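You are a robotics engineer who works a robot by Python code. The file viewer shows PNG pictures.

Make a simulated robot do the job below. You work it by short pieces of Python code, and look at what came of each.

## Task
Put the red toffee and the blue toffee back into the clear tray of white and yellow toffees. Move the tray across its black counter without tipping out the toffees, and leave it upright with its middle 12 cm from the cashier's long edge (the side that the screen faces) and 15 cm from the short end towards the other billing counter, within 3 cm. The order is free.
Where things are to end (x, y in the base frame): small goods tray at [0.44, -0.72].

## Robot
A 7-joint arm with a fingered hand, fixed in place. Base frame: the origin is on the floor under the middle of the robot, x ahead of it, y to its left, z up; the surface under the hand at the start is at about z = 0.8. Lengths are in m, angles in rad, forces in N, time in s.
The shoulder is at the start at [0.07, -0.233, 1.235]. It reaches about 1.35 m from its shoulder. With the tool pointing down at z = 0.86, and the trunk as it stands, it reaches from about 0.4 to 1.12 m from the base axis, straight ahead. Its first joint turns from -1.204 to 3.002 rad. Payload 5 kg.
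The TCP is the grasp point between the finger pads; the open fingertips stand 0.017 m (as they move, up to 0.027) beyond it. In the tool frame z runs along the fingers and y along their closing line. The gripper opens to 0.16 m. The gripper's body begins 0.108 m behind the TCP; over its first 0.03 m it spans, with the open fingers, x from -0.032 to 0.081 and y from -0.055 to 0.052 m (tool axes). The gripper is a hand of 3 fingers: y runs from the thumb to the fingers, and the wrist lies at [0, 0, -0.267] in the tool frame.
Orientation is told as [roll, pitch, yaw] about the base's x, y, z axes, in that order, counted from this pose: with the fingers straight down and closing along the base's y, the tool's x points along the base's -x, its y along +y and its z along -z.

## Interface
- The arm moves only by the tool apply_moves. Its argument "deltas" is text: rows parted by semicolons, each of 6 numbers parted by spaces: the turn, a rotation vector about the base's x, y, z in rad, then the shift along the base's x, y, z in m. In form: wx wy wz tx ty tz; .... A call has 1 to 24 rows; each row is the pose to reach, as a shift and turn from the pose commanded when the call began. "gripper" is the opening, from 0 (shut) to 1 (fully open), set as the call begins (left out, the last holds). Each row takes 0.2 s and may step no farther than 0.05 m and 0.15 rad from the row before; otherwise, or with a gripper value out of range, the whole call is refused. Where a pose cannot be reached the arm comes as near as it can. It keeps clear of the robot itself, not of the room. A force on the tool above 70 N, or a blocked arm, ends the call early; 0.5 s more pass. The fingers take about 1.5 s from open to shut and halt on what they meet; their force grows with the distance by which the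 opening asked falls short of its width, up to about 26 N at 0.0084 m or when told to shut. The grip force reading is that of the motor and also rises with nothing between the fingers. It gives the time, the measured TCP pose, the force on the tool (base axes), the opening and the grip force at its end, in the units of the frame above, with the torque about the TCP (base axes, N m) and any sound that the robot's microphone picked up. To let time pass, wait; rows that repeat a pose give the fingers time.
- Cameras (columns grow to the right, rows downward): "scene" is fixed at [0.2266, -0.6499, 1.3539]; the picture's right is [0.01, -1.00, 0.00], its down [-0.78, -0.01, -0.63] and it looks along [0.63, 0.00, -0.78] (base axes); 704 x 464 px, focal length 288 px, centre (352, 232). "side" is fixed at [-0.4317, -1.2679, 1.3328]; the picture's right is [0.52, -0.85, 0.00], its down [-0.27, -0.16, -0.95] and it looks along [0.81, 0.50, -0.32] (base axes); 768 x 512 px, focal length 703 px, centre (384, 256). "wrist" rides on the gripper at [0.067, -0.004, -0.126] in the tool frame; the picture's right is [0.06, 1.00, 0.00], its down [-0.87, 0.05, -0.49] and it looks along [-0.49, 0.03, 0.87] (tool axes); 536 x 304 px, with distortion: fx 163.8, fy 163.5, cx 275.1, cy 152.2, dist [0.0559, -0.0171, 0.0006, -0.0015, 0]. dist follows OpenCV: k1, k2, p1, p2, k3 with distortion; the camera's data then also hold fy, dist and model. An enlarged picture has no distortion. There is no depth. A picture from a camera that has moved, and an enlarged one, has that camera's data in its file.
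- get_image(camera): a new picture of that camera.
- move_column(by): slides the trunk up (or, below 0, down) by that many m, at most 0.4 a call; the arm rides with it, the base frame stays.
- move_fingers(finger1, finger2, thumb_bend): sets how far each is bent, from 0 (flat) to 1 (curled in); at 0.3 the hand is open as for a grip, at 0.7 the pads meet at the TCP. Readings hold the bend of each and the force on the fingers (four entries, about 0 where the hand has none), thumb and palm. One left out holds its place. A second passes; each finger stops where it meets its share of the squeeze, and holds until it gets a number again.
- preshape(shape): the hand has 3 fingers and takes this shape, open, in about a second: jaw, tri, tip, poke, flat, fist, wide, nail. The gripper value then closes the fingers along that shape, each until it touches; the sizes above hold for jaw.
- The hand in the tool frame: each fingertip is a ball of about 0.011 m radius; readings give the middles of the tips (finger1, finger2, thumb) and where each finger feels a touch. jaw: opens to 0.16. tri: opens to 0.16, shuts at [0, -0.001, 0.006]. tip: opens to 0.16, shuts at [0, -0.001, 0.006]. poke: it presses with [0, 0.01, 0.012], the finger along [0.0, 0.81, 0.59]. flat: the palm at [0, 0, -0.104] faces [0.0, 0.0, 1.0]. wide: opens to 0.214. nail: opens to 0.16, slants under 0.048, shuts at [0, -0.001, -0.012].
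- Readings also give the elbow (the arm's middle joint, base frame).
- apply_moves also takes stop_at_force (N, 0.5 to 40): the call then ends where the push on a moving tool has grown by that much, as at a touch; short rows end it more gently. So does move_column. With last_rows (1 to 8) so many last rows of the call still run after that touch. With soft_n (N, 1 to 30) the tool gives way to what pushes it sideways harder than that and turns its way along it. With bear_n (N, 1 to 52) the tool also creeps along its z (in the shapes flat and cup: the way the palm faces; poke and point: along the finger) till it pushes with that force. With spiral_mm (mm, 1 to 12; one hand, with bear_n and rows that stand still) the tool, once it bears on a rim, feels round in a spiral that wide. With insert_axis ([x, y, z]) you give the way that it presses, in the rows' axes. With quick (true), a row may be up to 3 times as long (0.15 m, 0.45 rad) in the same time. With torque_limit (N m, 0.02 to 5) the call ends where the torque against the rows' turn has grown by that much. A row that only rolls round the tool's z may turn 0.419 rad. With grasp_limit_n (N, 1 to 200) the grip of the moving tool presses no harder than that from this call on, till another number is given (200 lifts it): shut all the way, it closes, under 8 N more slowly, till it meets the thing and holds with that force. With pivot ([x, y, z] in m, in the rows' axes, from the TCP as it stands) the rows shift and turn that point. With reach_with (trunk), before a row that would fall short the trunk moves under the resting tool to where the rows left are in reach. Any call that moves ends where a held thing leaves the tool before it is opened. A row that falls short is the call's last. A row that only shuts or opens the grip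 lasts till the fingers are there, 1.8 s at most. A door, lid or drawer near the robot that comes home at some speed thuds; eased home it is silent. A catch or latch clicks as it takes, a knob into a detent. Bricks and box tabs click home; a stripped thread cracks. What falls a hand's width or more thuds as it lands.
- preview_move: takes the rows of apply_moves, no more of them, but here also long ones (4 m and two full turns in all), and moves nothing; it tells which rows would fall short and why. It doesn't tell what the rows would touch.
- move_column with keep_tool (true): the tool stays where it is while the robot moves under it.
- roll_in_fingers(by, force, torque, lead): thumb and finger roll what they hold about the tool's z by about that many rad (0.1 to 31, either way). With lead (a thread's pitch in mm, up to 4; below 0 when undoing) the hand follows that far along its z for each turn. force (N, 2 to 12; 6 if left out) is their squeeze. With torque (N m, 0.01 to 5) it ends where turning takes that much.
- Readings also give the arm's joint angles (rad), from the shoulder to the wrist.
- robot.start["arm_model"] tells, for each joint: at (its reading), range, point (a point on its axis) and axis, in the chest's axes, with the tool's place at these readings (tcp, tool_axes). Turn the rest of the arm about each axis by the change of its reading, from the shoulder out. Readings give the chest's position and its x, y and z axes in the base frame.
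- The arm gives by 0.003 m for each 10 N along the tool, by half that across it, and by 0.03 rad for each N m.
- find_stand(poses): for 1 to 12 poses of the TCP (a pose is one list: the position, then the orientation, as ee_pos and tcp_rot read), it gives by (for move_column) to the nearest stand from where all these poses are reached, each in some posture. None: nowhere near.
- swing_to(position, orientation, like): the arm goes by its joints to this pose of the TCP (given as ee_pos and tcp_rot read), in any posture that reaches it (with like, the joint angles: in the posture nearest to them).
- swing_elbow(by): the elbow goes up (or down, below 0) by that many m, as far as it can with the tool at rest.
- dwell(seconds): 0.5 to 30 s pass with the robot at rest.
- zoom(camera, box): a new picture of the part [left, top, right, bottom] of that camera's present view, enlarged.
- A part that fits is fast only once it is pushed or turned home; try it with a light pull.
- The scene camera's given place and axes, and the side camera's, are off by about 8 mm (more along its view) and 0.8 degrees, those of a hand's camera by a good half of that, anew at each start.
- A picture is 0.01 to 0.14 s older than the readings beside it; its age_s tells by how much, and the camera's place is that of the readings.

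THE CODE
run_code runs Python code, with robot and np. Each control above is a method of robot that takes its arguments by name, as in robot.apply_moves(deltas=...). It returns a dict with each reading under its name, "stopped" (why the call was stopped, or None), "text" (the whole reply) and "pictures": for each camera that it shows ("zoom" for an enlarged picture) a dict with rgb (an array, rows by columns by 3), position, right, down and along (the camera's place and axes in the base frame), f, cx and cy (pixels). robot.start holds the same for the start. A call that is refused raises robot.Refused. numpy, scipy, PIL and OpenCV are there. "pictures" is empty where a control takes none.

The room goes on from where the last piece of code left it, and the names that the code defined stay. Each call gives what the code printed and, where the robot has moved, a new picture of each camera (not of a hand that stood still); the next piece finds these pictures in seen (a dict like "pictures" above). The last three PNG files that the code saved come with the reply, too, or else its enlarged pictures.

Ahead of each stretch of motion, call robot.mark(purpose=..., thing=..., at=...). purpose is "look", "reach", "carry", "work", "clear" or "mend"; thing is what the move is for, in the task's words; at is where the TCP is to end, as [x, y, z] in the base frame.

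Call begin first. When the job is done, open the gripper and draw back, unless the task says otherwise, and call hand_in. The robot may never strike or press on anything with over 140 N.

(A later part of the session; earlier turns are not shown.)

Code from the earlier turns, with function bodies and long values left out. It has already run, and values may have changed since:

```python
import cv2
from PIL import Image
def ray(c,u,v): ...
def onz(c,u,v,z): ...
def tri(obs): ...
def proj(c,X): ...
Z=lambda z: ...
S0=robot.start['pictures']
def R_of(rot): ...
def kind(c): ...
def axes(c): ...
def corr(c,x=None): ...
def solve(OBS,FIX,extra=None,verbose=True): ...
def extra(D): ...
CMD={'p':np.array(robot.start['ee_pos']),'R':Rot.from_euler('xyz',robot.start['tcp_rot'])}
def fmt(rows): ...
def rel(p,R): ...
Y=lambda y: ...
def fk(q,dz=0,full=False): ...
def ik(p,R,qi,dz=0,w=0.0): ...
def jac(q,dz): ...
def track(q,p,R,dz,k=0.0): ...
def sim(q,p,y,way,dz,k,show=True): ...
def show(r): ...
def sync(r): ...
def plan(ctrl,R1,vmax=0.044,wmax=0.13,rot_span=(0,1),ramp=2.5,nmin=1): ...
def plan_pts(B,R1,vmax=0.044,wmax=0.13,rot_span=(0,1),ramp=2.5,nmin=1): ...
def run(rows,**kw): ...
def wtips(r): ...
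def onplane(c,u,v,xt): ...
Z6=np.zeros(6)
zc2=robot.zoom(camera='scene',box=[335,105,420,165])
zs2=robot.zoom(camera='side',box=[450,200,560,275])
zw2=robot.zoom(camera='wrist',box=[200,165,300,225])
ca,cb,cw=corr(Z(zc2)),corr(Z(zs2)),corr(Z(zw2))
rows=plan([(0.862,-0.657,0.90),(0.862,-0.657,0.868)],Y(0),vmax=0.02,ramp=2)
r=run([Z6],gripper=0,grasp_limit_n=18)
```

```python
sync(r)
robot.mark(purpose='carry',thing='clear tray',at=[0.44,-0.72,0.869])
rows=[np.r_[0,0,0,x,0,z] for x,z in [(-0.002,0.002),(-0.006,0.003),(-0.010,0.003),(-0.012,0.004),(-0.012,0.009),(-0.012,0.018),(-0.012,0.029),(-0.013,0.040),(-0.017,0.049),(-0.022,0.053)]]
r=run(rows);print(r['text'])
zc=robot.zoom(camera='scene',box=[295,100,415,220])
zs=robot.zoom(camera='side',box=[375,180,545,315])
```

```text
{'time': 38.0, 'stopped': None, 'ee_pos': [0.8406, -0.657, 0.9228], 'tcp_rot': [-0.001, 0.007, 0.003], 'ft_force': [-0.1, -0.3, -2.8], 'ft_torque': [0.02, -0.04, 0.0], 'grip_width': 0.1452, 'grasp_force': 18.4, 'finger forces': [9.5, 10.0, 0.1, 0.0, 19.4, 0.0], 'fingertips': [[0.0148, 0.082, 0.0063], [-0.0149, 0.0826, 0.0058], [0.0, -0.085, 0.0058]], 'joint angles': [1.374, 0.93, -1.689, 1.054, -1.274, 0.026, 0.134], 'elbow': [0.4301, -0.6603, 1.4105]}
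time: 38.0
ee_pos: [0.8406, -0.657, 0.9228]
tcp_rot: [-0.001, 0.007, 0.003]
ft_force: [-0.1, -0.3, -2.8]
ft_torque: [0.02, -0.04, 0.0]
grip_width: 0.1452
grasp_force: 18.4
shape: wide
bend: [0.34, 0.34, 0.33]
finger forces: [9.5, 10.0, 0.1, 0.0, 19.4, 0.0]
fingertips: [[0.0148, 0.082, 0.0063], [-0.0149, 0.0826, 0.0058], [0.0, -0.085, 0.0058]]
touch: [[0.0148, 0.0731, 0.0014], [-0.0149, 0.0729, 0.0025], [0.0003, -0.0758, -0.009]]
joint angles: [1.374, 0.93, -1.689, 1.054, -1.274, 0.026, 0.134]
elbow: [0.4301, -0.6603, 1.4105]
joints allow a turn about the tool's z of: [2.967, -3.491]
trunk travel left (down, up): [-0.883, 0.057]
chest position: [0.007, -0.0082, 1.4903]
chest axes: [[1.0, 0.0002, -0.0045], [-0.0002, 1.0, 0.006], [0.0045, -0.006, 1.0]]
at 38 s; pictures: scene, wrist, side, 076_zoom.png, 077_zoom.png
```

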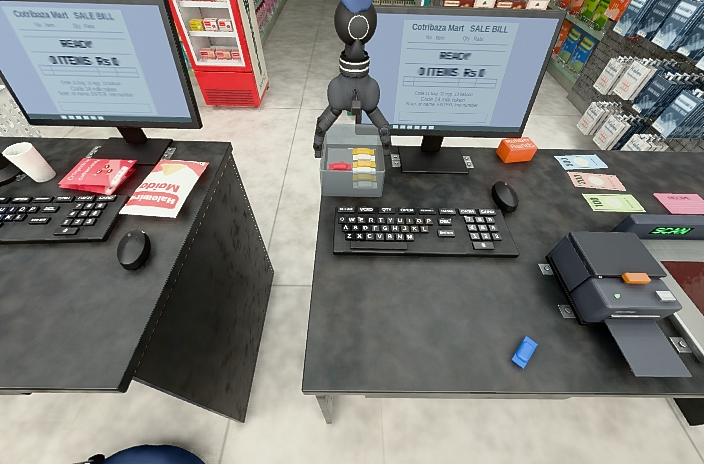

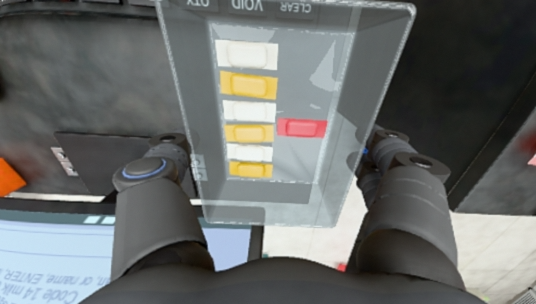

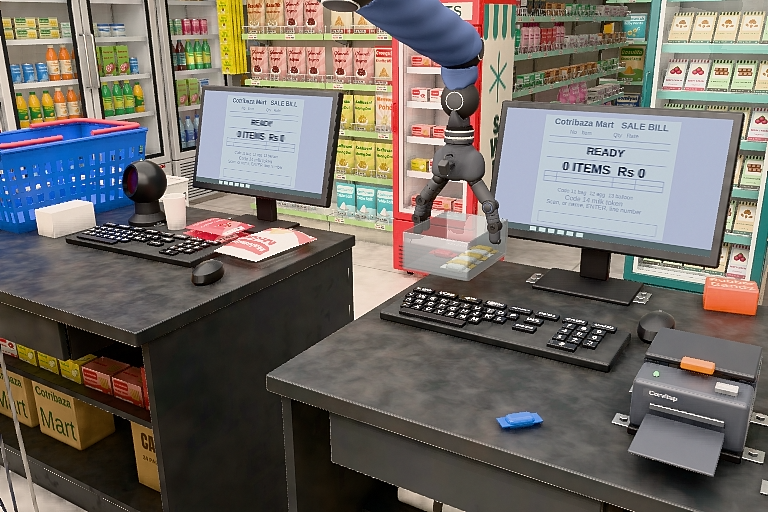

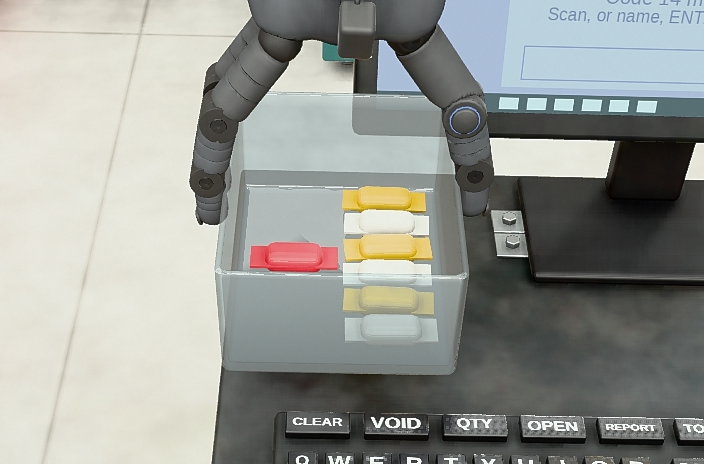

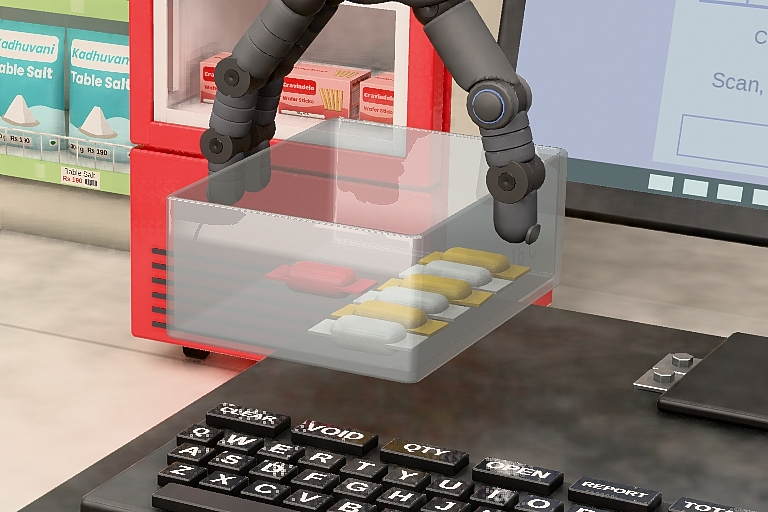

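```python
sync(r)
rows=plan([(0.66,-0.685,0.932),(0.44,-0.72,0.93),(0.44,-0.72,0.935),(0.44,-0.72,0.879)],Y(0),vmax=0.032,ramp=3.5)
print(len(rows));pts=np.array(rows)[:,3:]+CMD['p'];print(pts)
assert all(p[2]>0.912 for p in pts if p[0]>0.485)
pv=robot.preview_move(deltas=fmt(rows));print(pv['text'])
if 'every row is in reach' in pv['text']:
    r=run(rows);sync(r)
    assert r['stopped'] is None
    d=np.array([0.44,-0.72,0])-CMD['p']*[1,1,0];d=np.clip(d,-0.004,0.004)*0.6
    rows=[np.r_[0,0,0,d[0],d[1],z-CMD['p'][2]] for z in np.linspace(CMD['p'][2],0.8645,6)[1:]]
    r=run(rows,stop_at_force=4);print(r['text'])
    zs=robot.zoom(camera='side',box=[270,230,480,420])
```

```text
18
[[ 0.8364 -0.6577  0.923 ]
 [ 0.8237 -0.6596  0.9236]
 [ 0.8026 -0.6629  0.9245]
 [ 0.773  -0.6675  0.9257]
 [ 0.7435 -0.6721  0.9266]
 [ 0.7139 -0.6768  0.9274]
 [ 0.6843 -0.6814  0.9281]
 [ 0.6548 -0.6861  0.9287]
 [ 0.6252 -0.6907  0.9291]
 [ 0.5956 -0.6954  0.9293]
 [ 0.566  -0.7     0.9292]
 [ 0.5365 -0.7047  0.9287]
 [ 0.5069 -0.7094  0.9274]
 [ 0.4775 -0.714   0.9243]
 [ 0.4498 -0.7184  0.9146]
 [ 0.4406 -0.7199  0.8961]
 [ 0.44   -0.72    0.8833]
 [ 0.44   -0.72    0.879 ]]
every row is in reach
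fingertips at the last pose, as now bent (base frame): [[0.424, -0.638, 0.872], [0.454, -0.638, 0.872], [0.438, -0.805, 0.873]]
{'time': 42.2, 'stopped': None, 'ee_pos': [0.4381, -0.7197, 0.8777], 'tcp_rot': [-0.003, 0.0, 0.001], 'ft_force': [0.4, -0.1, -2.1], 'ft_torque': [0.0, 0.06, -0.01], 'grip_width': 0.1454, 'grasp_force': 17.5, 'finger forces': [9.4, 9.9, 0.1, 0.0, 19.2, 0.0], 'fingertips': [[0.0148, 0.082, 0.0063], [-0.0149, 0.0826, 0.0058], [0.0, -0.085, 0.0058]], 'joint angles': [1.117, 1.595, -1.709, 1.848, -0.993, -0.152, 0.208], 'elbow': [0.0894, -0.7943, 1.4773]}
{'time': 43.9, 'stopped': "stopped in row 5: the force on the tool changed by as much as was asked; the commanded pose now lies on the row's line, as far along as the tool got", 'ee_pos': [0.4384, -0.7207, 0.8701], 'tcp_rot': [-0.001, 0.0, 0.001], 'ft_force': [-0.4, -0.5, -1.8], 'ft_torque': [0.05, 0.03, 0.02], 'grip_width': 0.1451, 'grasp_force': 18.4, 'finger forces': [9.5, 9.9, 0.0, 0.0, 19.3, 0.0], 'fingertips': [[0.0149, 0.0822, 0.0079], [-0.0149, 0.0826, 0.0058], [0.0006, -0.0865, 0.005]], 'joint angles': [1.105, 1.585, -1.712, 1.84, -0.976, -0.154, 0.206], 'elbow': [0.0955, -0.7977, 1.4768]}
time: 43.9
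ee_pos: [0.4384, -0.7207, 0.8701]
tcp_rot: [-0.001, 0.0, 0.001]
ft_force: [-0.4, -0.5, -1.8]
ft_torque: [0.05, 0.03, 0.02]
grip_width: 0.1451
grasp_force: 18.4
shape: wide
bend: [0.34, 0.34, 0.33]
finger forces: [9.5, 9.9, 0.0, 0.0, 19.3, 0.0]
fingertips: [[0.0149, 0.0822, 0.0079], [-0.0149, 0.0826, 0.0058], [0.0006, -0.0865, 0.005]]
touch: [[0.0148, 0.0735, 0.0022], [-0.0153, 0.0735, 0.0032], [0.0002, -0.0763, -0.0093]]
joint angles: [1.105, 1.585, -1.712, 1.84, -0.976, -0.154, 0.206]
elbow: [0.0955, -0.7977, 1.4768]
joints allow a turn about the tool's z of: [2.793, -3.142]
trunk travel left (down, up): [-0.884, 0.056]
chest position: [0.0033, -0.0104, 1.4925]
chest axes: [[1.0, 0.0001, -0.0021], [0.0, 1.0, 0.0069], [0.0021, -0.0069, 1.0]]
stopped in row 5: the force on the tool changed by as much as was asked; the commanded pose now lies on the row's line, as far along as the tool got
at 44 s; pictures: scene, wrist, side, 082_zoom.png
```

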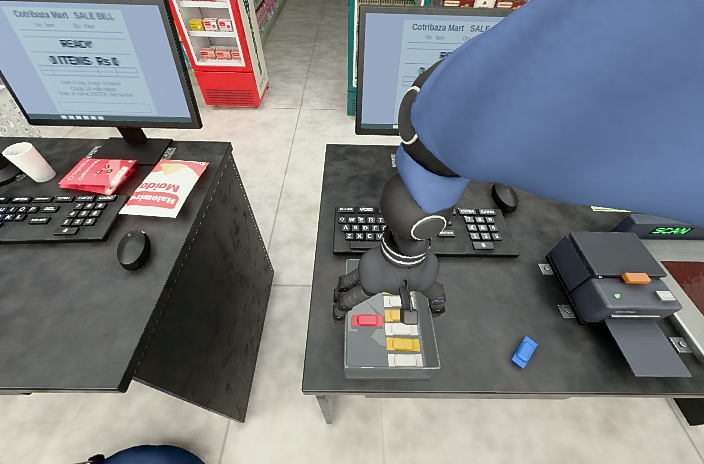

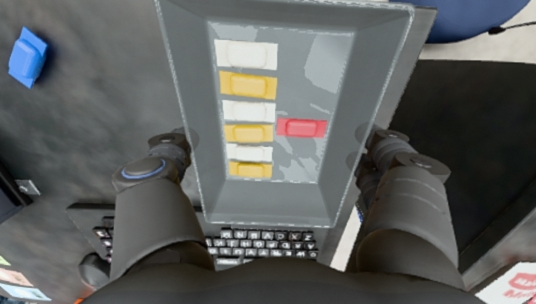

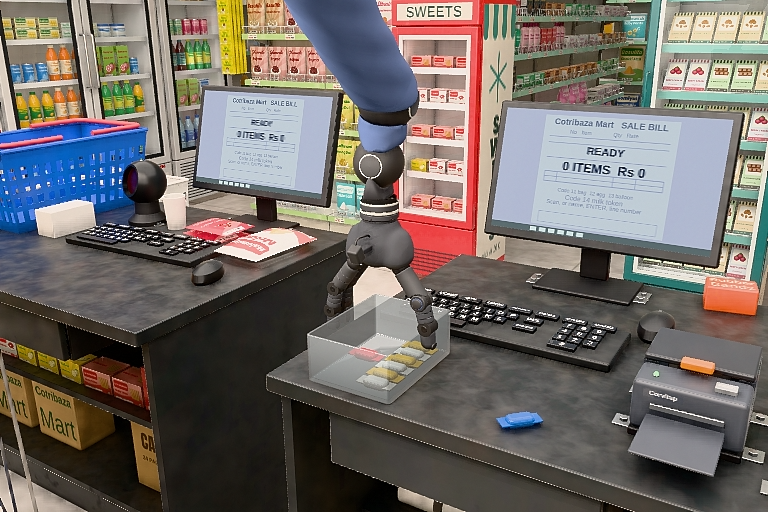

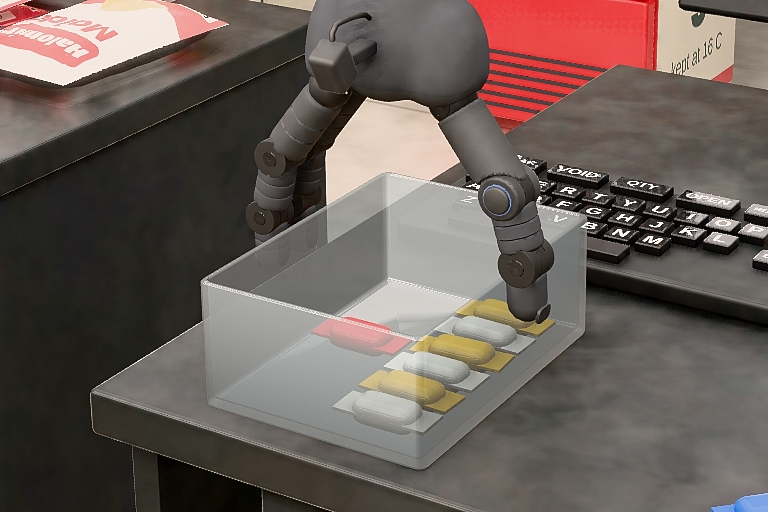

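```python
robot.mark(purpose='clear',thing='clear tray',at=[0.438,-0.725,0.925])
rows=[Z6]+[np.r_[0,0,0,0,y,z] for y,z in ((0,0.006),(0,0.02),(0,0.038),(-0.002,0.05),(-0.005,0.056))]
r=run(rows,gripper=0.176/0.214)
zc=robot.zoom(camera='scene',box=[475,315,585,390])
zs=robot.zoom(camera='side',box=[455,375,585,462])
zw=robot.zoom(camera='wrist',box=[0,10,130,110])
```

```text
{'time': 46.7, 'stopped': None, 'ee_pos': [0.44, -0.7245, 0.9238], 'tcp_rot': [-0.003, -0.002, 0.001], 'ft_force': [1.0, 0.5, 0.0], 'ft_torque': [0.03, 0.04, -0.03], 'grip_width': 0.1761, 'grasp_force': 0.1, 'finger forces': [0.1, 0.1, 0.1, 0.0, 0.0, 0.0], 'fingertips': [[0.0152, 0.0978, 0.0002], [-0.0147, 0.0986, 0.0021], [-0.0005, -0.1003, 0.0001]], 'joint angles': [1.138, 1.635, -1.635, 1.885, -1.084, -0.131, 0.216], 'elbow': [0.0703, -0.797, 1.4923]}
at 47 s; pictures: scene, wrist, side, 085_zoom.png, 086_zoom.png, 087_zoom.png
```

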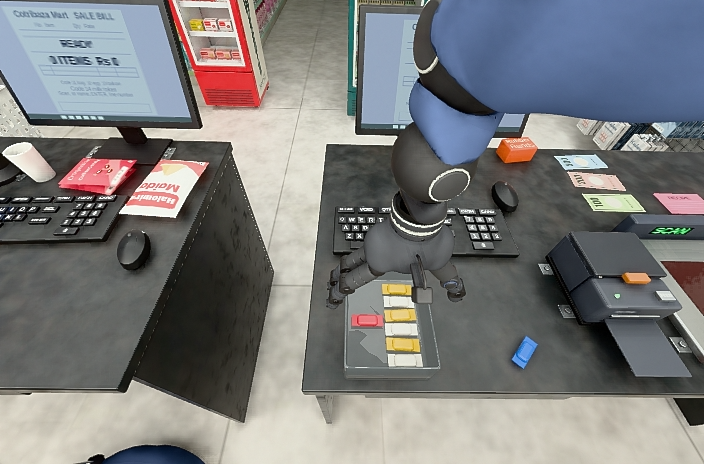

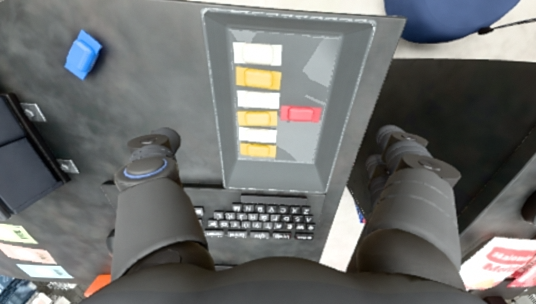

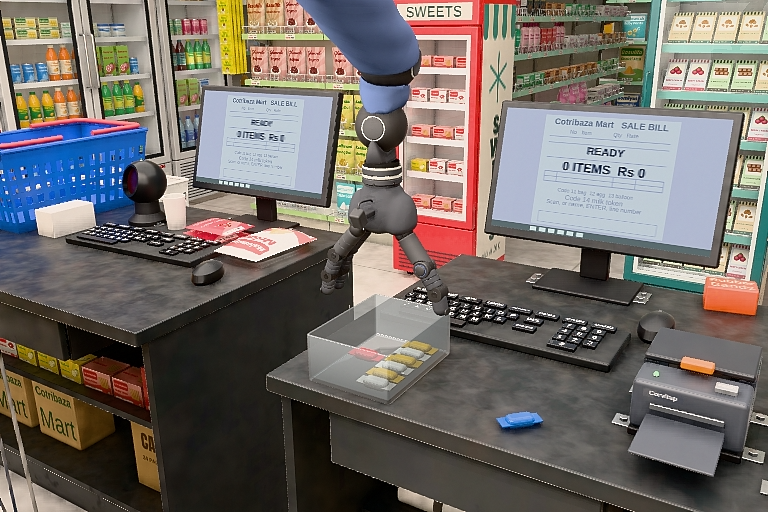

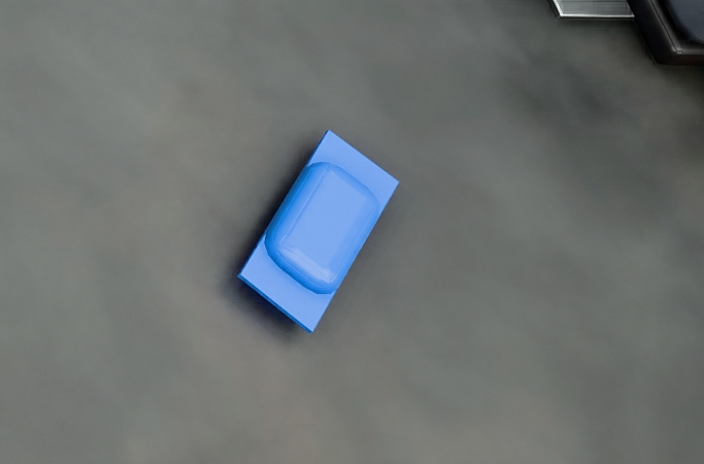

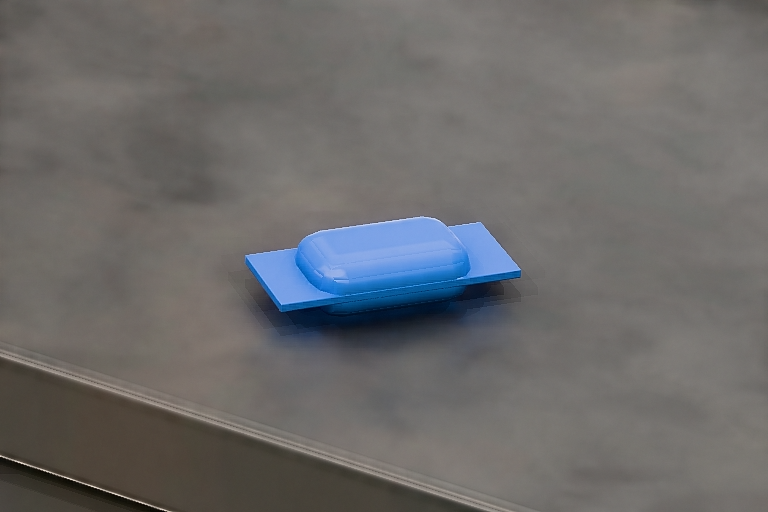

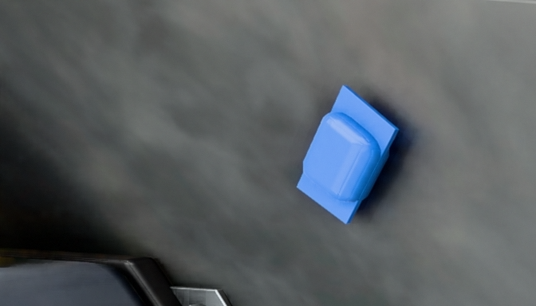

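```python
ca,cb,cw=corr(Z(zc)),corr(Z(zs)),corr(Z(zw))
bb=[tri([(ca,*p),(cb,*q),(cw,*w_)]) for p,q,w_ in [((329,129),(481,222),(346,224)),((399,181),(521,270),(297,187)),((312,331),(281,305),(343,85)),((239,275),(246,255),(398,129))]]
print(bb)
bb=[x[0] for x in bb];BLUE=np.mean(bb,0);db=bb[0]+bb[1]-bb[2]-bb[3];yb=np.arctan2(db[1],db[0]);print(BLUE,yb)
assert np.linalg.norm(BLUE[:2]-[0.388,-0.977])<0.006
BLUE=BLUE+[0,0.001,0]
robot.mark(purpose='reach',thing='blue toffee',at=[float(BLUE[0]),float(BLUE[1]),0.7985])
r=robot.preshape(shape='nail');sync(r)
rows=plan([(0.42,-0.84,0.935),(BLUE[0],BLUE[1],0.94),(BLUE[0],BLUE[1],0.92),(BLUE[0],BLUE[1],0.835)],Y(yb),vmax=0.036,rot_span=(0,0.8))
print(len(rows));print(np.array(rows)[:,3:]+CMD['p'])
pv=robot.preview_move(deltas=fmt(rows));print(pv['text'])
if 'every row is in reach' in pv['text']:
    r=run(rows,gripper=0.034/0.16)
    zw=robot.zoom(camera='wrist',box=[205,70,345,200])
```

```text
[(array([ 0.4163, -0.9921,  0.8091]), [0.0004, 0.0002, 0.0005]), (array([ 0.4007, -1.0077,  0.8091]), [0.0005, 0.0002, 0.0005]), (array([ 0.3579, -0.9652,  0.8091]), [0.0006, 0.0003, 0.0007]), (array([ 0.3734, -0.9494,  0.8087]), [0.0003, 0.0009, 0.0011])]
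[ 0.3871 -0.9786  0.809 ] -0.7828448812239697
12
[[ 0.4387 -0.7315  0.9246]
 [ 0.4351 -0.7514  0.9264]
 [ 0.4288 -0.7846  0.9289]
 [ 0.4222 -0.8178  0.9307]
 [ 0.4153 -0.851   0.9317]
 [ 0.4082 -0.8841  0.9312]
 [ 0.4009 -0.9171  0.9282]
 [ 0.3938 -0.9488  0.9189]
 [ 0.3885 -0.9714  0.8953]
 [ 0.3872 -0.9772  0.8621]
 [ 0.3871 -0.9776  0.8418]
 [ 0.3871 -0.9776  0.835 ]]
every row is in reach
fingertips at the last pose, as now bent (base frame): [[0.441, -0.903, 0.83], [0.462, -0.924, 0.83], [0.322, -1.043, 0.83]]
{'time': 50.5, 'stopped': None, 'ee_pos': [0.3867, -0.9788, 0.8351], 'tcp_rot': [0.001, 0.001, -0.789], 'ft_force': [-0.6, 0.6, 0.0], 'ft_torque': [0.01, -0.02, 0.0], 'grip_width': 0.0343, 'grasp_force': 0.0, 'finger forces': [0.0, 0.0, 0.0, 0.1, 0.1, 0.1], 'fingertips': [[0.0149, 0.0278, -0.0118], [-0.0147, 0.0268, -0.0111], [0.0002, -0.0282, -0.0132]], 'joint angles': [0.967, 1.574, -1.705, 1.285, -0.852, 0.187, 0.571], 'elbow': [0.0957, -0.7928, 1.4671]}
at 51 s; pictures: scene, wrist, side, 092_zoom.png
```

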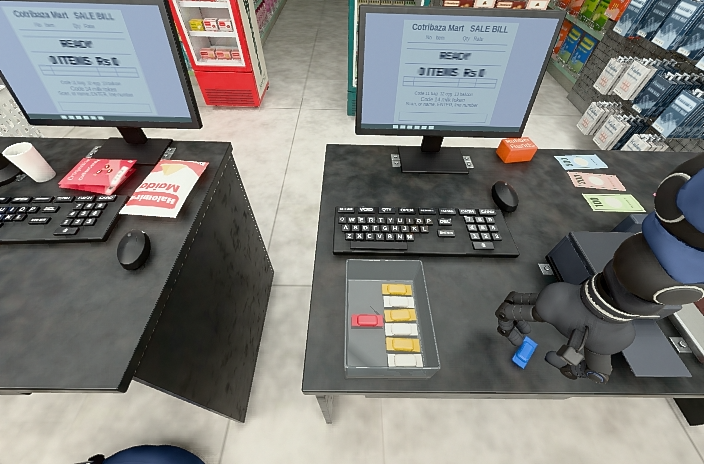

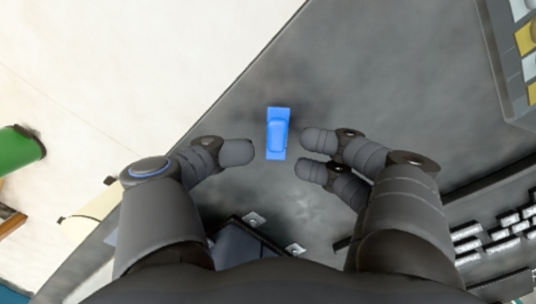

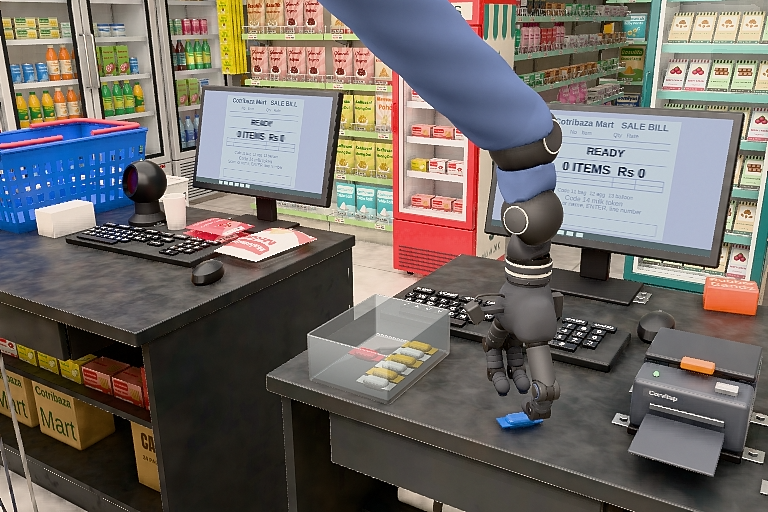

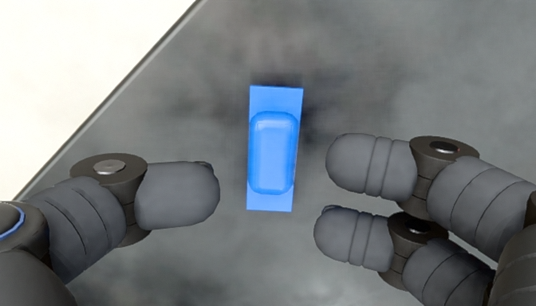

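```python
c=corr(Z(zw));pts=[onz(c,u,v,0.8085) for u,v in [(250,85),(303,88),(247,209),(291,211)]]
ctr=np.mean(pts,0);off=R_of(r['tcp_rot']).T@(ctr-np.array(r['ee_pos']));print(ctr,off)
assert abs(off[0])<0.005 and abs(off[1])<0.003
sync(r)
rows=[np.r_[0,0,0,0,0,z-CMD['p'][2]] for z in np.linspace(CMD['p'][2],0.794,10)[1:]]
r=run(rows,stop_at_force=2.5)
assert r['ee_pos'][2]<0.802
r=run([Z6],gripper=0,grasp_limit_n=5,bear_n=3)
if r['grip_width']>0.012 and r['grasp_force']>2:
    robot.mark(purpose='carry',thing='blue toffee',at=[0.439,-0.752,0.817])
    r=run([np.r_[0,0,0,0,0,z] for z in (0.006,0.014,0.022,0.030)]);print(r['text'])
zw=robot.zoom(camera='wrist',box=[205,90,345,210])
zc=robot.zoom(camera='scene',box=[290,250,470,400])
zs=robot.zoom(camera='side',box=[290,280,470,415])
```

```text
[ 0.3894 -0.978   0.8085] [-0.0014  0.0025  0.0266]
{'time': 53.0, 'stopped': "stopped in row 9: the force on the tool changed by as much as was asked; the commanded pose now lies on the row's line, as far along as the tool got", 'ee_pos': [0.3866, -0.9787, 0.7981], 'tcp_rot': [0.001, 0.001, -0.787], 'ft_force': [0.4, 0.2, 1.1], 'ft_torque': [0.0, 0.0, 0.02], 'grip_width': 0.0343, 'grasp_force': 0.0, 'finger forces': [0.6, 0.1, 0.1, 0.0, 0.5, 0.0], 'fingertips': [[0.0149, 0.0278, -0.0118], [-0.0147, 0.0268, -0.0111], [0.0002, -0.0282, -0.0132]], 'joint angles': [0.916, 1.527, -1.724, 1.237, -0.782, 0.208, 0.59], 'elbow': [0.1157, -0.7927, 1.4526]}
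{'time': 54.3, 'stopped': None, 'ee_pos': [0.3862, -0.979, 0.7976], 'tcp_rot': [0.001, -0.001, -0.787], 'ft_force': [0.1, 0.2, 2.2], 'ft_torque': [0.03, 0.0, 0.0], 'grip_width': 0.0192, 'grasp_force': 4.5, 'finger forces': [2.1, 2.2, 0.1, 0.0, 4.4, 0.0], 'fingertips': [[0.0151, 0.0188, -0.0115], [-0.015, 0.0189, -0.0121], [-0.0005, -0.0225, -0.0139]], 'joint angles': [0.915, 1.527, -1.726, 1.236, -0.78, 0.208, 0.59], 'elbow': [0.1157, -0.7927, 1.4526]}
{'time': 55.6, 'stopped': None, 'ee_pos': [0.3864, -0.9777, 0.8268], 'tcp_rot': [0.001, -0.001, -0.787], 'ft_force': [0.0, 0.3, 0.7], 'ft_torque': [0.04, 0.01, 0.02], 'grip_width': 0.0184, 'grasp_force': 4.8, 'finger forces': [2.3, 2.2, 0.0, 0.0, 4.4, 0.0], 'fingertips': [[0.0151, 0.0188, -0.0115], [-0.015, 0.0189, -0.0121], [0.0012, -0.022, -0.0135]], 'joint angles': [0.937, 1.566, -1.691, 1.278, -0.834, 0.19, 0.576], 'elbow': [0.1024, -0.7948, 1.4676]}
time: 55.6
ee_pos: [0.3864, -0.9777, 0.8268]
tcp_rot: [0.001, -0.001, -0.787]
ft_force: [0.0, 0.3, 0.7]
ft_torque: [0.04, 0.01, 0.02]
grip_width: 0.0184
grasp_force: 4.8
shape: nail
bend: [0.71, 0.71, 0.55]
finger forces: [2.3, 2.2, 0.0, 0.0, 4.4, 0.0]
fingertips: [[0.0151, 0.0188, -0.0115], [-0.015, 0.0189, -0.0121], [0.0012, -0.022, -0.0135]]
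touch: [[0.0149, 0.0096, -0.0112], [-0.0148, 0.0105, -0.012], [0.0001, -0.012, -0.0133]]
joint angles: [0.937, 1.566, -1.691, 1.278, -0.834, 0.19, 0.576]
elbow: [0.1024, -0.7948, 1.4676]
joints allow a turn about the tool's z of: [2.443, -3.491]
trunk travel left (down, up): [-0.883, 0.057]
chest position: [0.0019, -0.0119, 1.4929]
chest axes: [[1.0, 0.0001, -0.0016], [0.0, 1.0, 0.0073], [0.0016, -0.0073, 1.0]]
at 56 s; pictures: scene, wrist, side, 097_zoom.png, 098_zoom.png, 099_zoom.png
```

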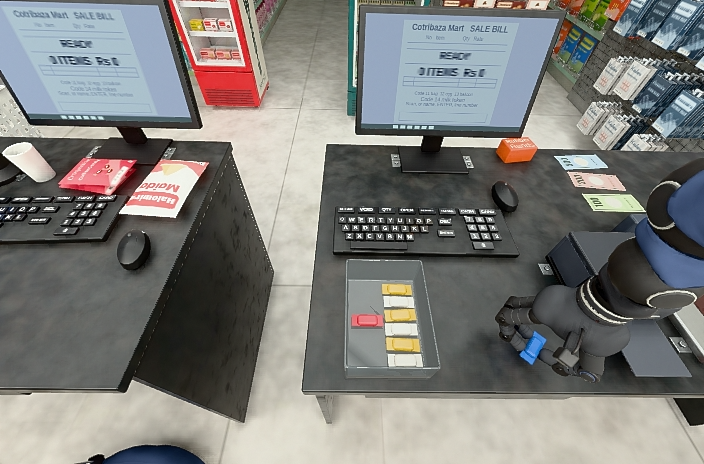

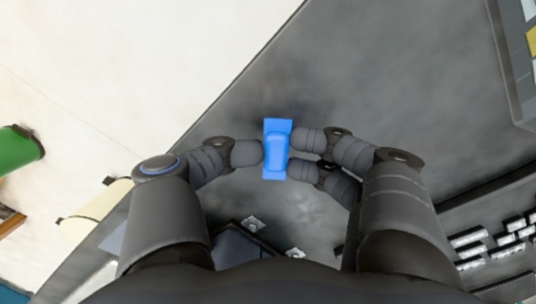

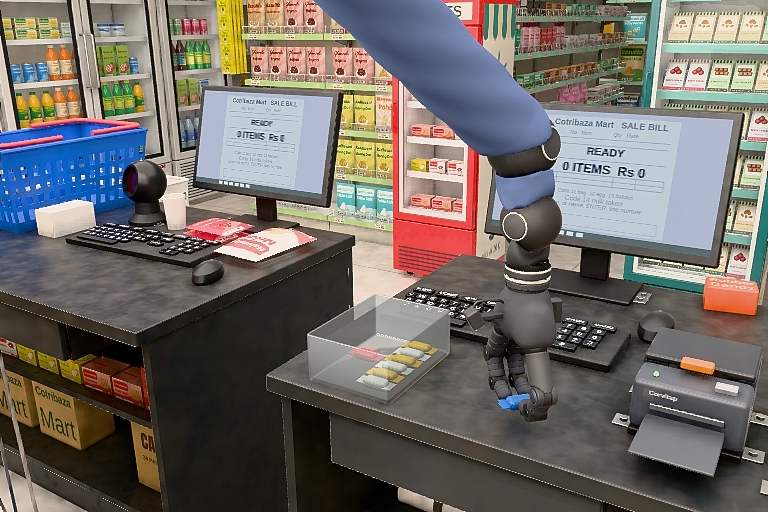

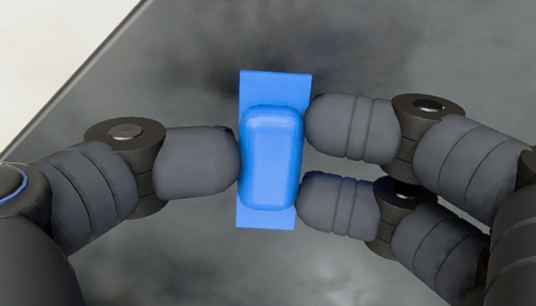

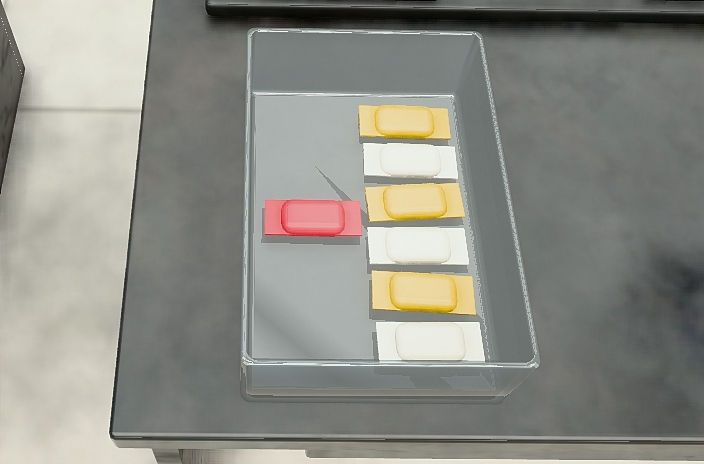

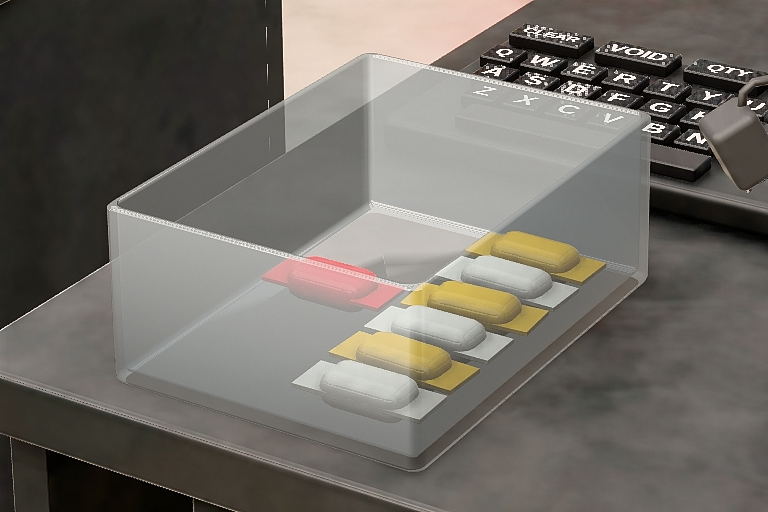

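```python
ca,cb=corr(Z(zc)),corr(Z(zs))
cor=[tri([(ca,*p),(cb,*q)]) for p,q in [((241,366),(107,207)),((540,367),(417,291)),((482,32),(651,115)),((248,29),(370,53))]]
print(cor);TC=np.mean([x[0] for x in cor],0);print('tray centre',TC)
print('counter corner',onz(ca,109,436,0.80))
print('row',[onz(ca,u,v,0.8175) for u,v in [(404,119),(410,157),(414,199),(418,244),(424,289),(430,339)]],'red',onz(ca,313,215,0.8175))
print('top of toffee',tri([(ca,424,289),(cb,404,346)]),tri([(ca,313,215),(cb,332,270)]))
```

```text
[(array([ 0.3391, -0.6477,  0.8795]), [0.0009, 0.0009]), (array([ 0.3397, -0.7955,  0.8794]), [0.0001, 0.0001]), (array([ 0.5369, -0.7953,  0.8799]), [0.0004, 0.0004]), (array([ 0.5382, -0.6476,  0.8784]), [0.0009, 0.0009])]
tray centre [ 0.4385 -0.7215  0.8793]
counter corner [ 0.3211 -0.5751  0.8   ]
row [array([ 0.5081, -0.7522,  0.8175]), array([ 0.4807, -0.7536,  0.8175]), array([ 0.4523, -0.7534,  0.8175]), array([ 0.4236, -0.753 ,  0.8175]), array([ 0.3968, -0.7538,  0.8175]), array([ 0.3689, -0.7542,  0.8175])] red [ 0.441  -0.6895  0.8175]
top of toffee (array([ 0.3965, -0.7537,  0.8193]), [0.0003, 0.0003]) (array([ 0.4406, -0.6896,  0.819 ]), [0.0003, 0.0003])
at 56 s; pictures: none, as the robot has not moved
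```

```python
sync(r)
robot.mark(purpose='carry',thing='blue toffee',at=[0.4385,-0.752,0.818])
rows=plan([(0.388,-0.975,0.93),(0.41,-0.88,0.95),(0.4385,-0.752,0.96),(0.4385,-0.752,0.95),(0.4385,-0.752,0.90),(0.4385,-0.752,0.842)],Y(-np.pi/2),vmax=0.034,rot_span=(0.05,0.65),ramp=3)
pts=np.array(rows)[:,3:]+CMD['p'];print(len(rows));print(np.c_[pts,np.array(rows)[:,2]+yb])
assert all(p[2]>0.90 for p in pts if -0.88<p[1]<-0.756)
pv=robot.preview_move(deltas=fmt(rows));print(pv['text'])
if 'every row is in reach' in pv['text']:
    r=run(rows);sync(r)
    zw=robot.zoom(camera='wrist',box=[90,0,460,260])
    zs=robot.zoom(camera='side',box=[290,265,470,415])
```

```text
14
[[ 0.3865 -0.9774  0.8324 -0.7828]
 [ 0.3872 -0.9751  0.849  -0.7967]
 [ 0.3897 -0.9652  0.8748 -0.8957]
 [ 0.3948 -0.9441  0.9002 -1.0144]
 [ 0.4011 -0.9168  0.9185 -1.1332]
 [ 0.4081 -0.8865  0.931  -1.2519]
 [ 0.4153 -0.8548  0.9392 -1.3707]
 [ 0.4227 -0.8223  0.943  -1.4894]
 [ 0.43   -0.7898  0.9407 -1.5666]
 [ 0.4362 -0.7623  0.924  -1.5666]
 [ 0.4383 -0.753   0.8923 -1.5666]
 [ 0.4385 -0.752   0.8644 -1.5666]
 [ 0.4385 -0.752   0.8476 -1.5666]
 [ 0.4385 -0.752   0.842  -1.5666]]
every row is in reach
fingertips at the last pose, as now bent (base frame): [[0.458, -0.737, 0.855], [0.458, -0.767, 0.855], [0.417, -0.752, 0.856]]
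{'time': 58.8, 'stopped': None, 'ee_pos': [0.4401, -0.7508, 0.8402], 'tcp_rot': [0.001, 0.001, -1.57], 'ft_force': [-0.1, 0.4, 0.4], 'ft_torque': [-0.02, -0.01, 0.0], 'grip_width': 0.0184, 'grasp_force': 5.3, 'finger forces': [2.1, 2.3, 0.0, 0.0, 4.4, 0.1], 'fingertips': [[0.0151, 0.0188, -0.0115], [-0.0149, 0.0179, -0.0125], [0.0012, -0.022, -0.0135]], 'joint angles': [0.96, 1.564, -1.618, 1.747, -0.92, -0.117, 1.716], 'elbow': [0.1026, -0.7951, 1.4659]}
at 59 s; pictures: scene, wrist, side, 103_zoom.png, 104_zoom.png
```

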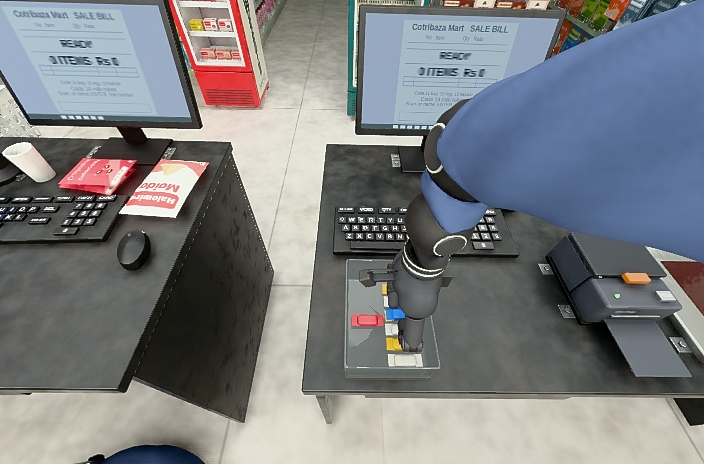

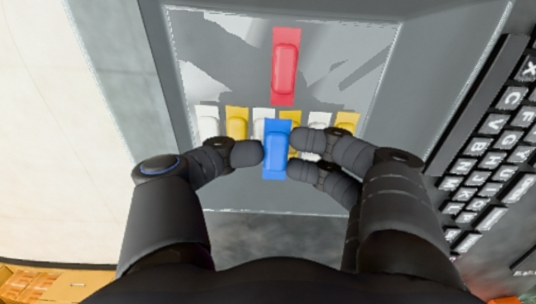

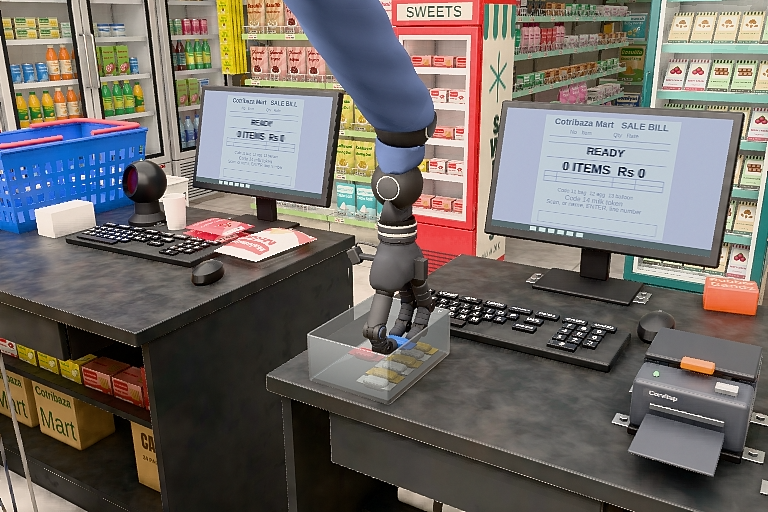

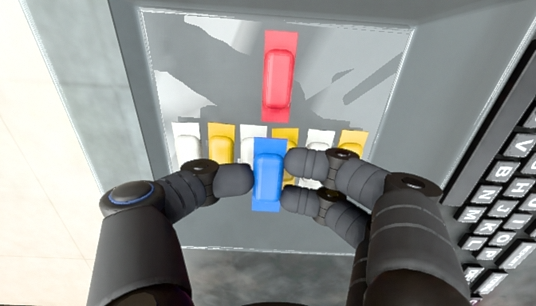

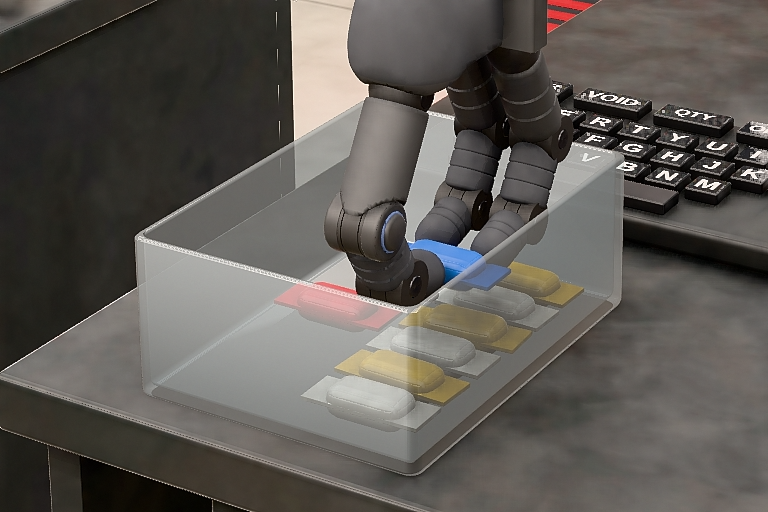

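```python
rows=[np.r_[0,0,0,-0.001,-0.001,z-CMD['p'][2]] for z in np.linspace(CMD['p'][2],0.8155,7)[1:]]
r=run(rows,stop_at_force=2)
assert r['ee_pos'][2]<0.822
robot.mark(purpose='clear',thing='blue toffee',at=[0.439,-0.752,0.92])
rows=[Z6]+[np.r_[0,0,0,0,0,z] for z in (0.005,0.018,0.04,0.066,0.09,0.105)]
r=run(rows,gripper=0.029/0.16)
zw=robot.zoom(camera='wrist',box=[120,0,430,230])
zs=robot.zoom(camera='side',box=[290,265,470,415])
```

```text
{'time': 60.9, 'stopped': "stopped in row 6: the force on the tool changed by as much as was asked; the commanded pose now lies on the row's line, as far along as the tool got", 'ee_pos': [0.4381, -0.7527, 0.8194], 'tcp_rot': [0.002, 0.001, -1.57], 'ft_force': [-0.5, -0.2, 0.2], 'ft_torque': [-0.01, 0.03, 0.0], 'grip_width': 0.0184, 'grasp_force': 4.7, 'finger forces': [2.1, 2.3, 0.0, 0.1, 5.3, 0.0], 'fingertips': [[0.0151, 0.0188, -0.0115], [-0.0149, 0.0179, -0.0125], [0.0012, -0.022, -0.0135]], 'joint angles': [0.932, 1.543, -1.63, 1.719, -0.878, -0.117, 1.707], 'elbow': [0.1136, -0.7908, 1.456]}
{'time': 63.7, 'stopped': None, 'ee_pos': [0.4367, -0.7515, 0.9248], 'tcp_rot': [0.002, 0.001, -1.57], 'ft_force': [-0.5, 0.8, -0.5], 'ft_torque': [-0.02, -0.01, -0.02], 'grip_width': 0.028, 'grasp_force': 0.1, 'finger forces': [0.1, 0.1, 0.0, 0.0, 0.0, 0.0], 'fingertips': [[0.0152, 0.025, -0.0117], [-0.0153, 0.0251, -0.0122], [-0.0004, -0.0274, -0.0133]], 'joint angles': [0.993, 1.649, -1.503, 1.84, -1.066, -0.093, 1.74], 'elbow': [0.0656, -0.7951, 1.4984]}
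at 64 s; pictures: scene, wrist, side, 108_zoom.png, 109_zoom.png
```

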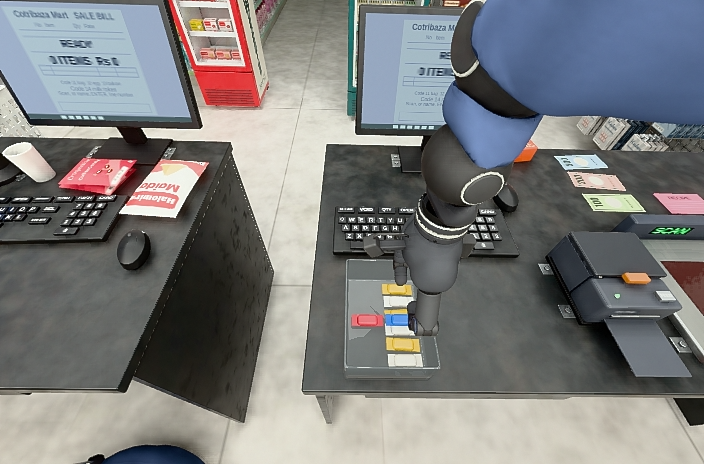

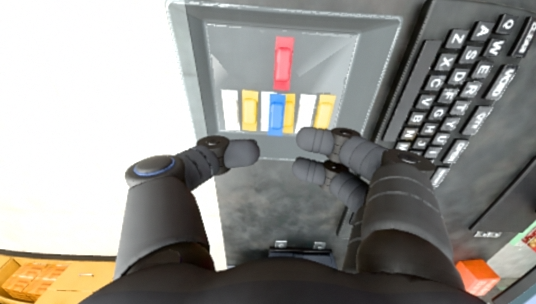

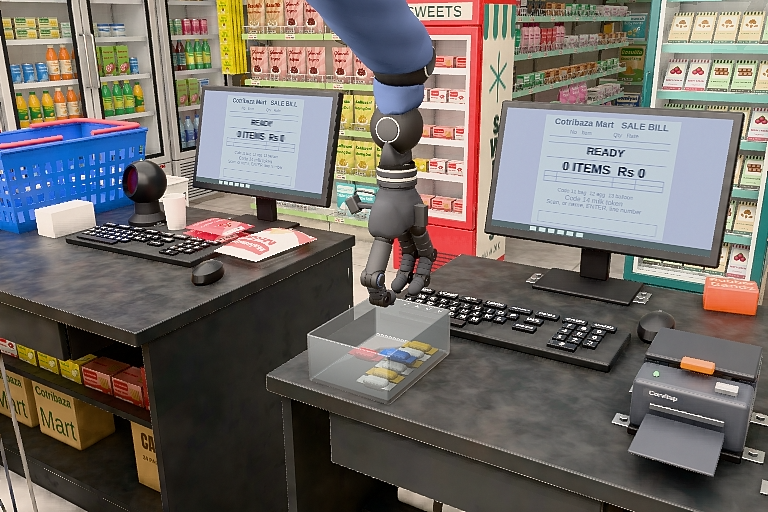

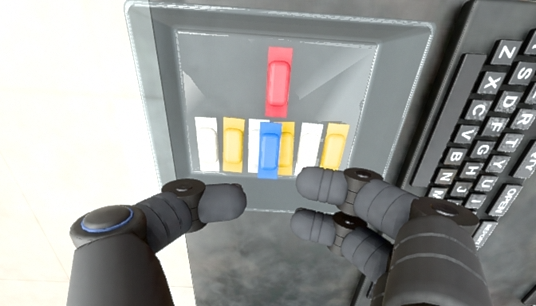

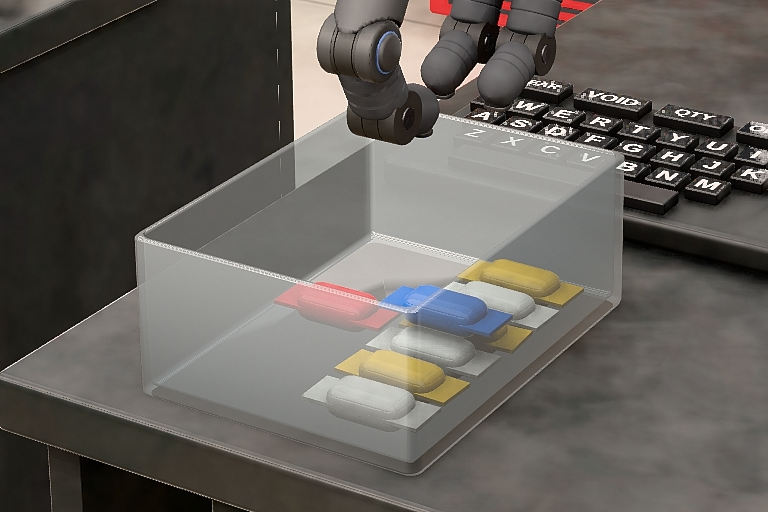

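```python
sync(r)
robot.mark(purpose='clear',thing='clear tray',at=[0.50,-0.60,1.03])
rows=plan([(0.44,-0.745,1.0),(0.50,-0.60,1.03)],CMD['R'],vmax=0.036,ramp=2)
pv=robot.preview_move(deltas=fmt(rows));print(pv['text'])
if 'every row is in reach' in pv['text']:
    r=run(rows,gripper=1)
    zc=robot.zoom(camera='scene',box=[290,250,470,400])
    zs=robot.zoom(camera='side',box=[290,280,470,415])
    now=robot.get_image(camera='side')['pictures']['side']['rgb']
    dif=np.abs(cv2.GaussianBlur(now.astype(float),(3,3),0)-cv2.GaussianBlur(S0['side']['rgb'].astype(float),(3,3),0)).max(2)
    Image.fromarray(np.clip(dif*4,0,255).astype(np.uint8)).save('diff.png')
    Image.fromarray(Z(zc)['rgb']).save('final_scene.png');Image.fromarray(Z(zs)['rgb']).save('final_side.png')
```

```text
every row is in reach
fingertips at the last pose, as now bent (base frame): [[0.526, -0.586, 1.041], [0.526, -0.616, 1.041], [0.474, -0.601, 1.042]]
{'time': 65.7, 'stopped': None, 'ee_pos': [0.5027, -0.6016, 1.0317], 'tcp_rot': [0.002, -0.001, -1.57], 'ft_force': [-0.6, 0.4, -0.3], 'ft_torque': [0.01, 0.02, -0.04], 'grip_width': 0.1599, 'grasp_force': 0.1, 'finger forces': [0.0, 0.0, 0.0, 0.0, 0.1, 0.0], 'fingertips': [[0.0149, 0.0912, 0.007], [-0.0157, 0.0909, 0.0068], [0.0005, -0.0912, 0.0046]], 'joint angles': [1.086, 1.524, -1.292, 2.075, -1.4, -0.126, 2.11], 'elbow': [0.1319, -0.7899, 1.4719]}
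at 66 s; pictures: scene, wrist, side, diff.png, final_scene.png, final_side.png
```

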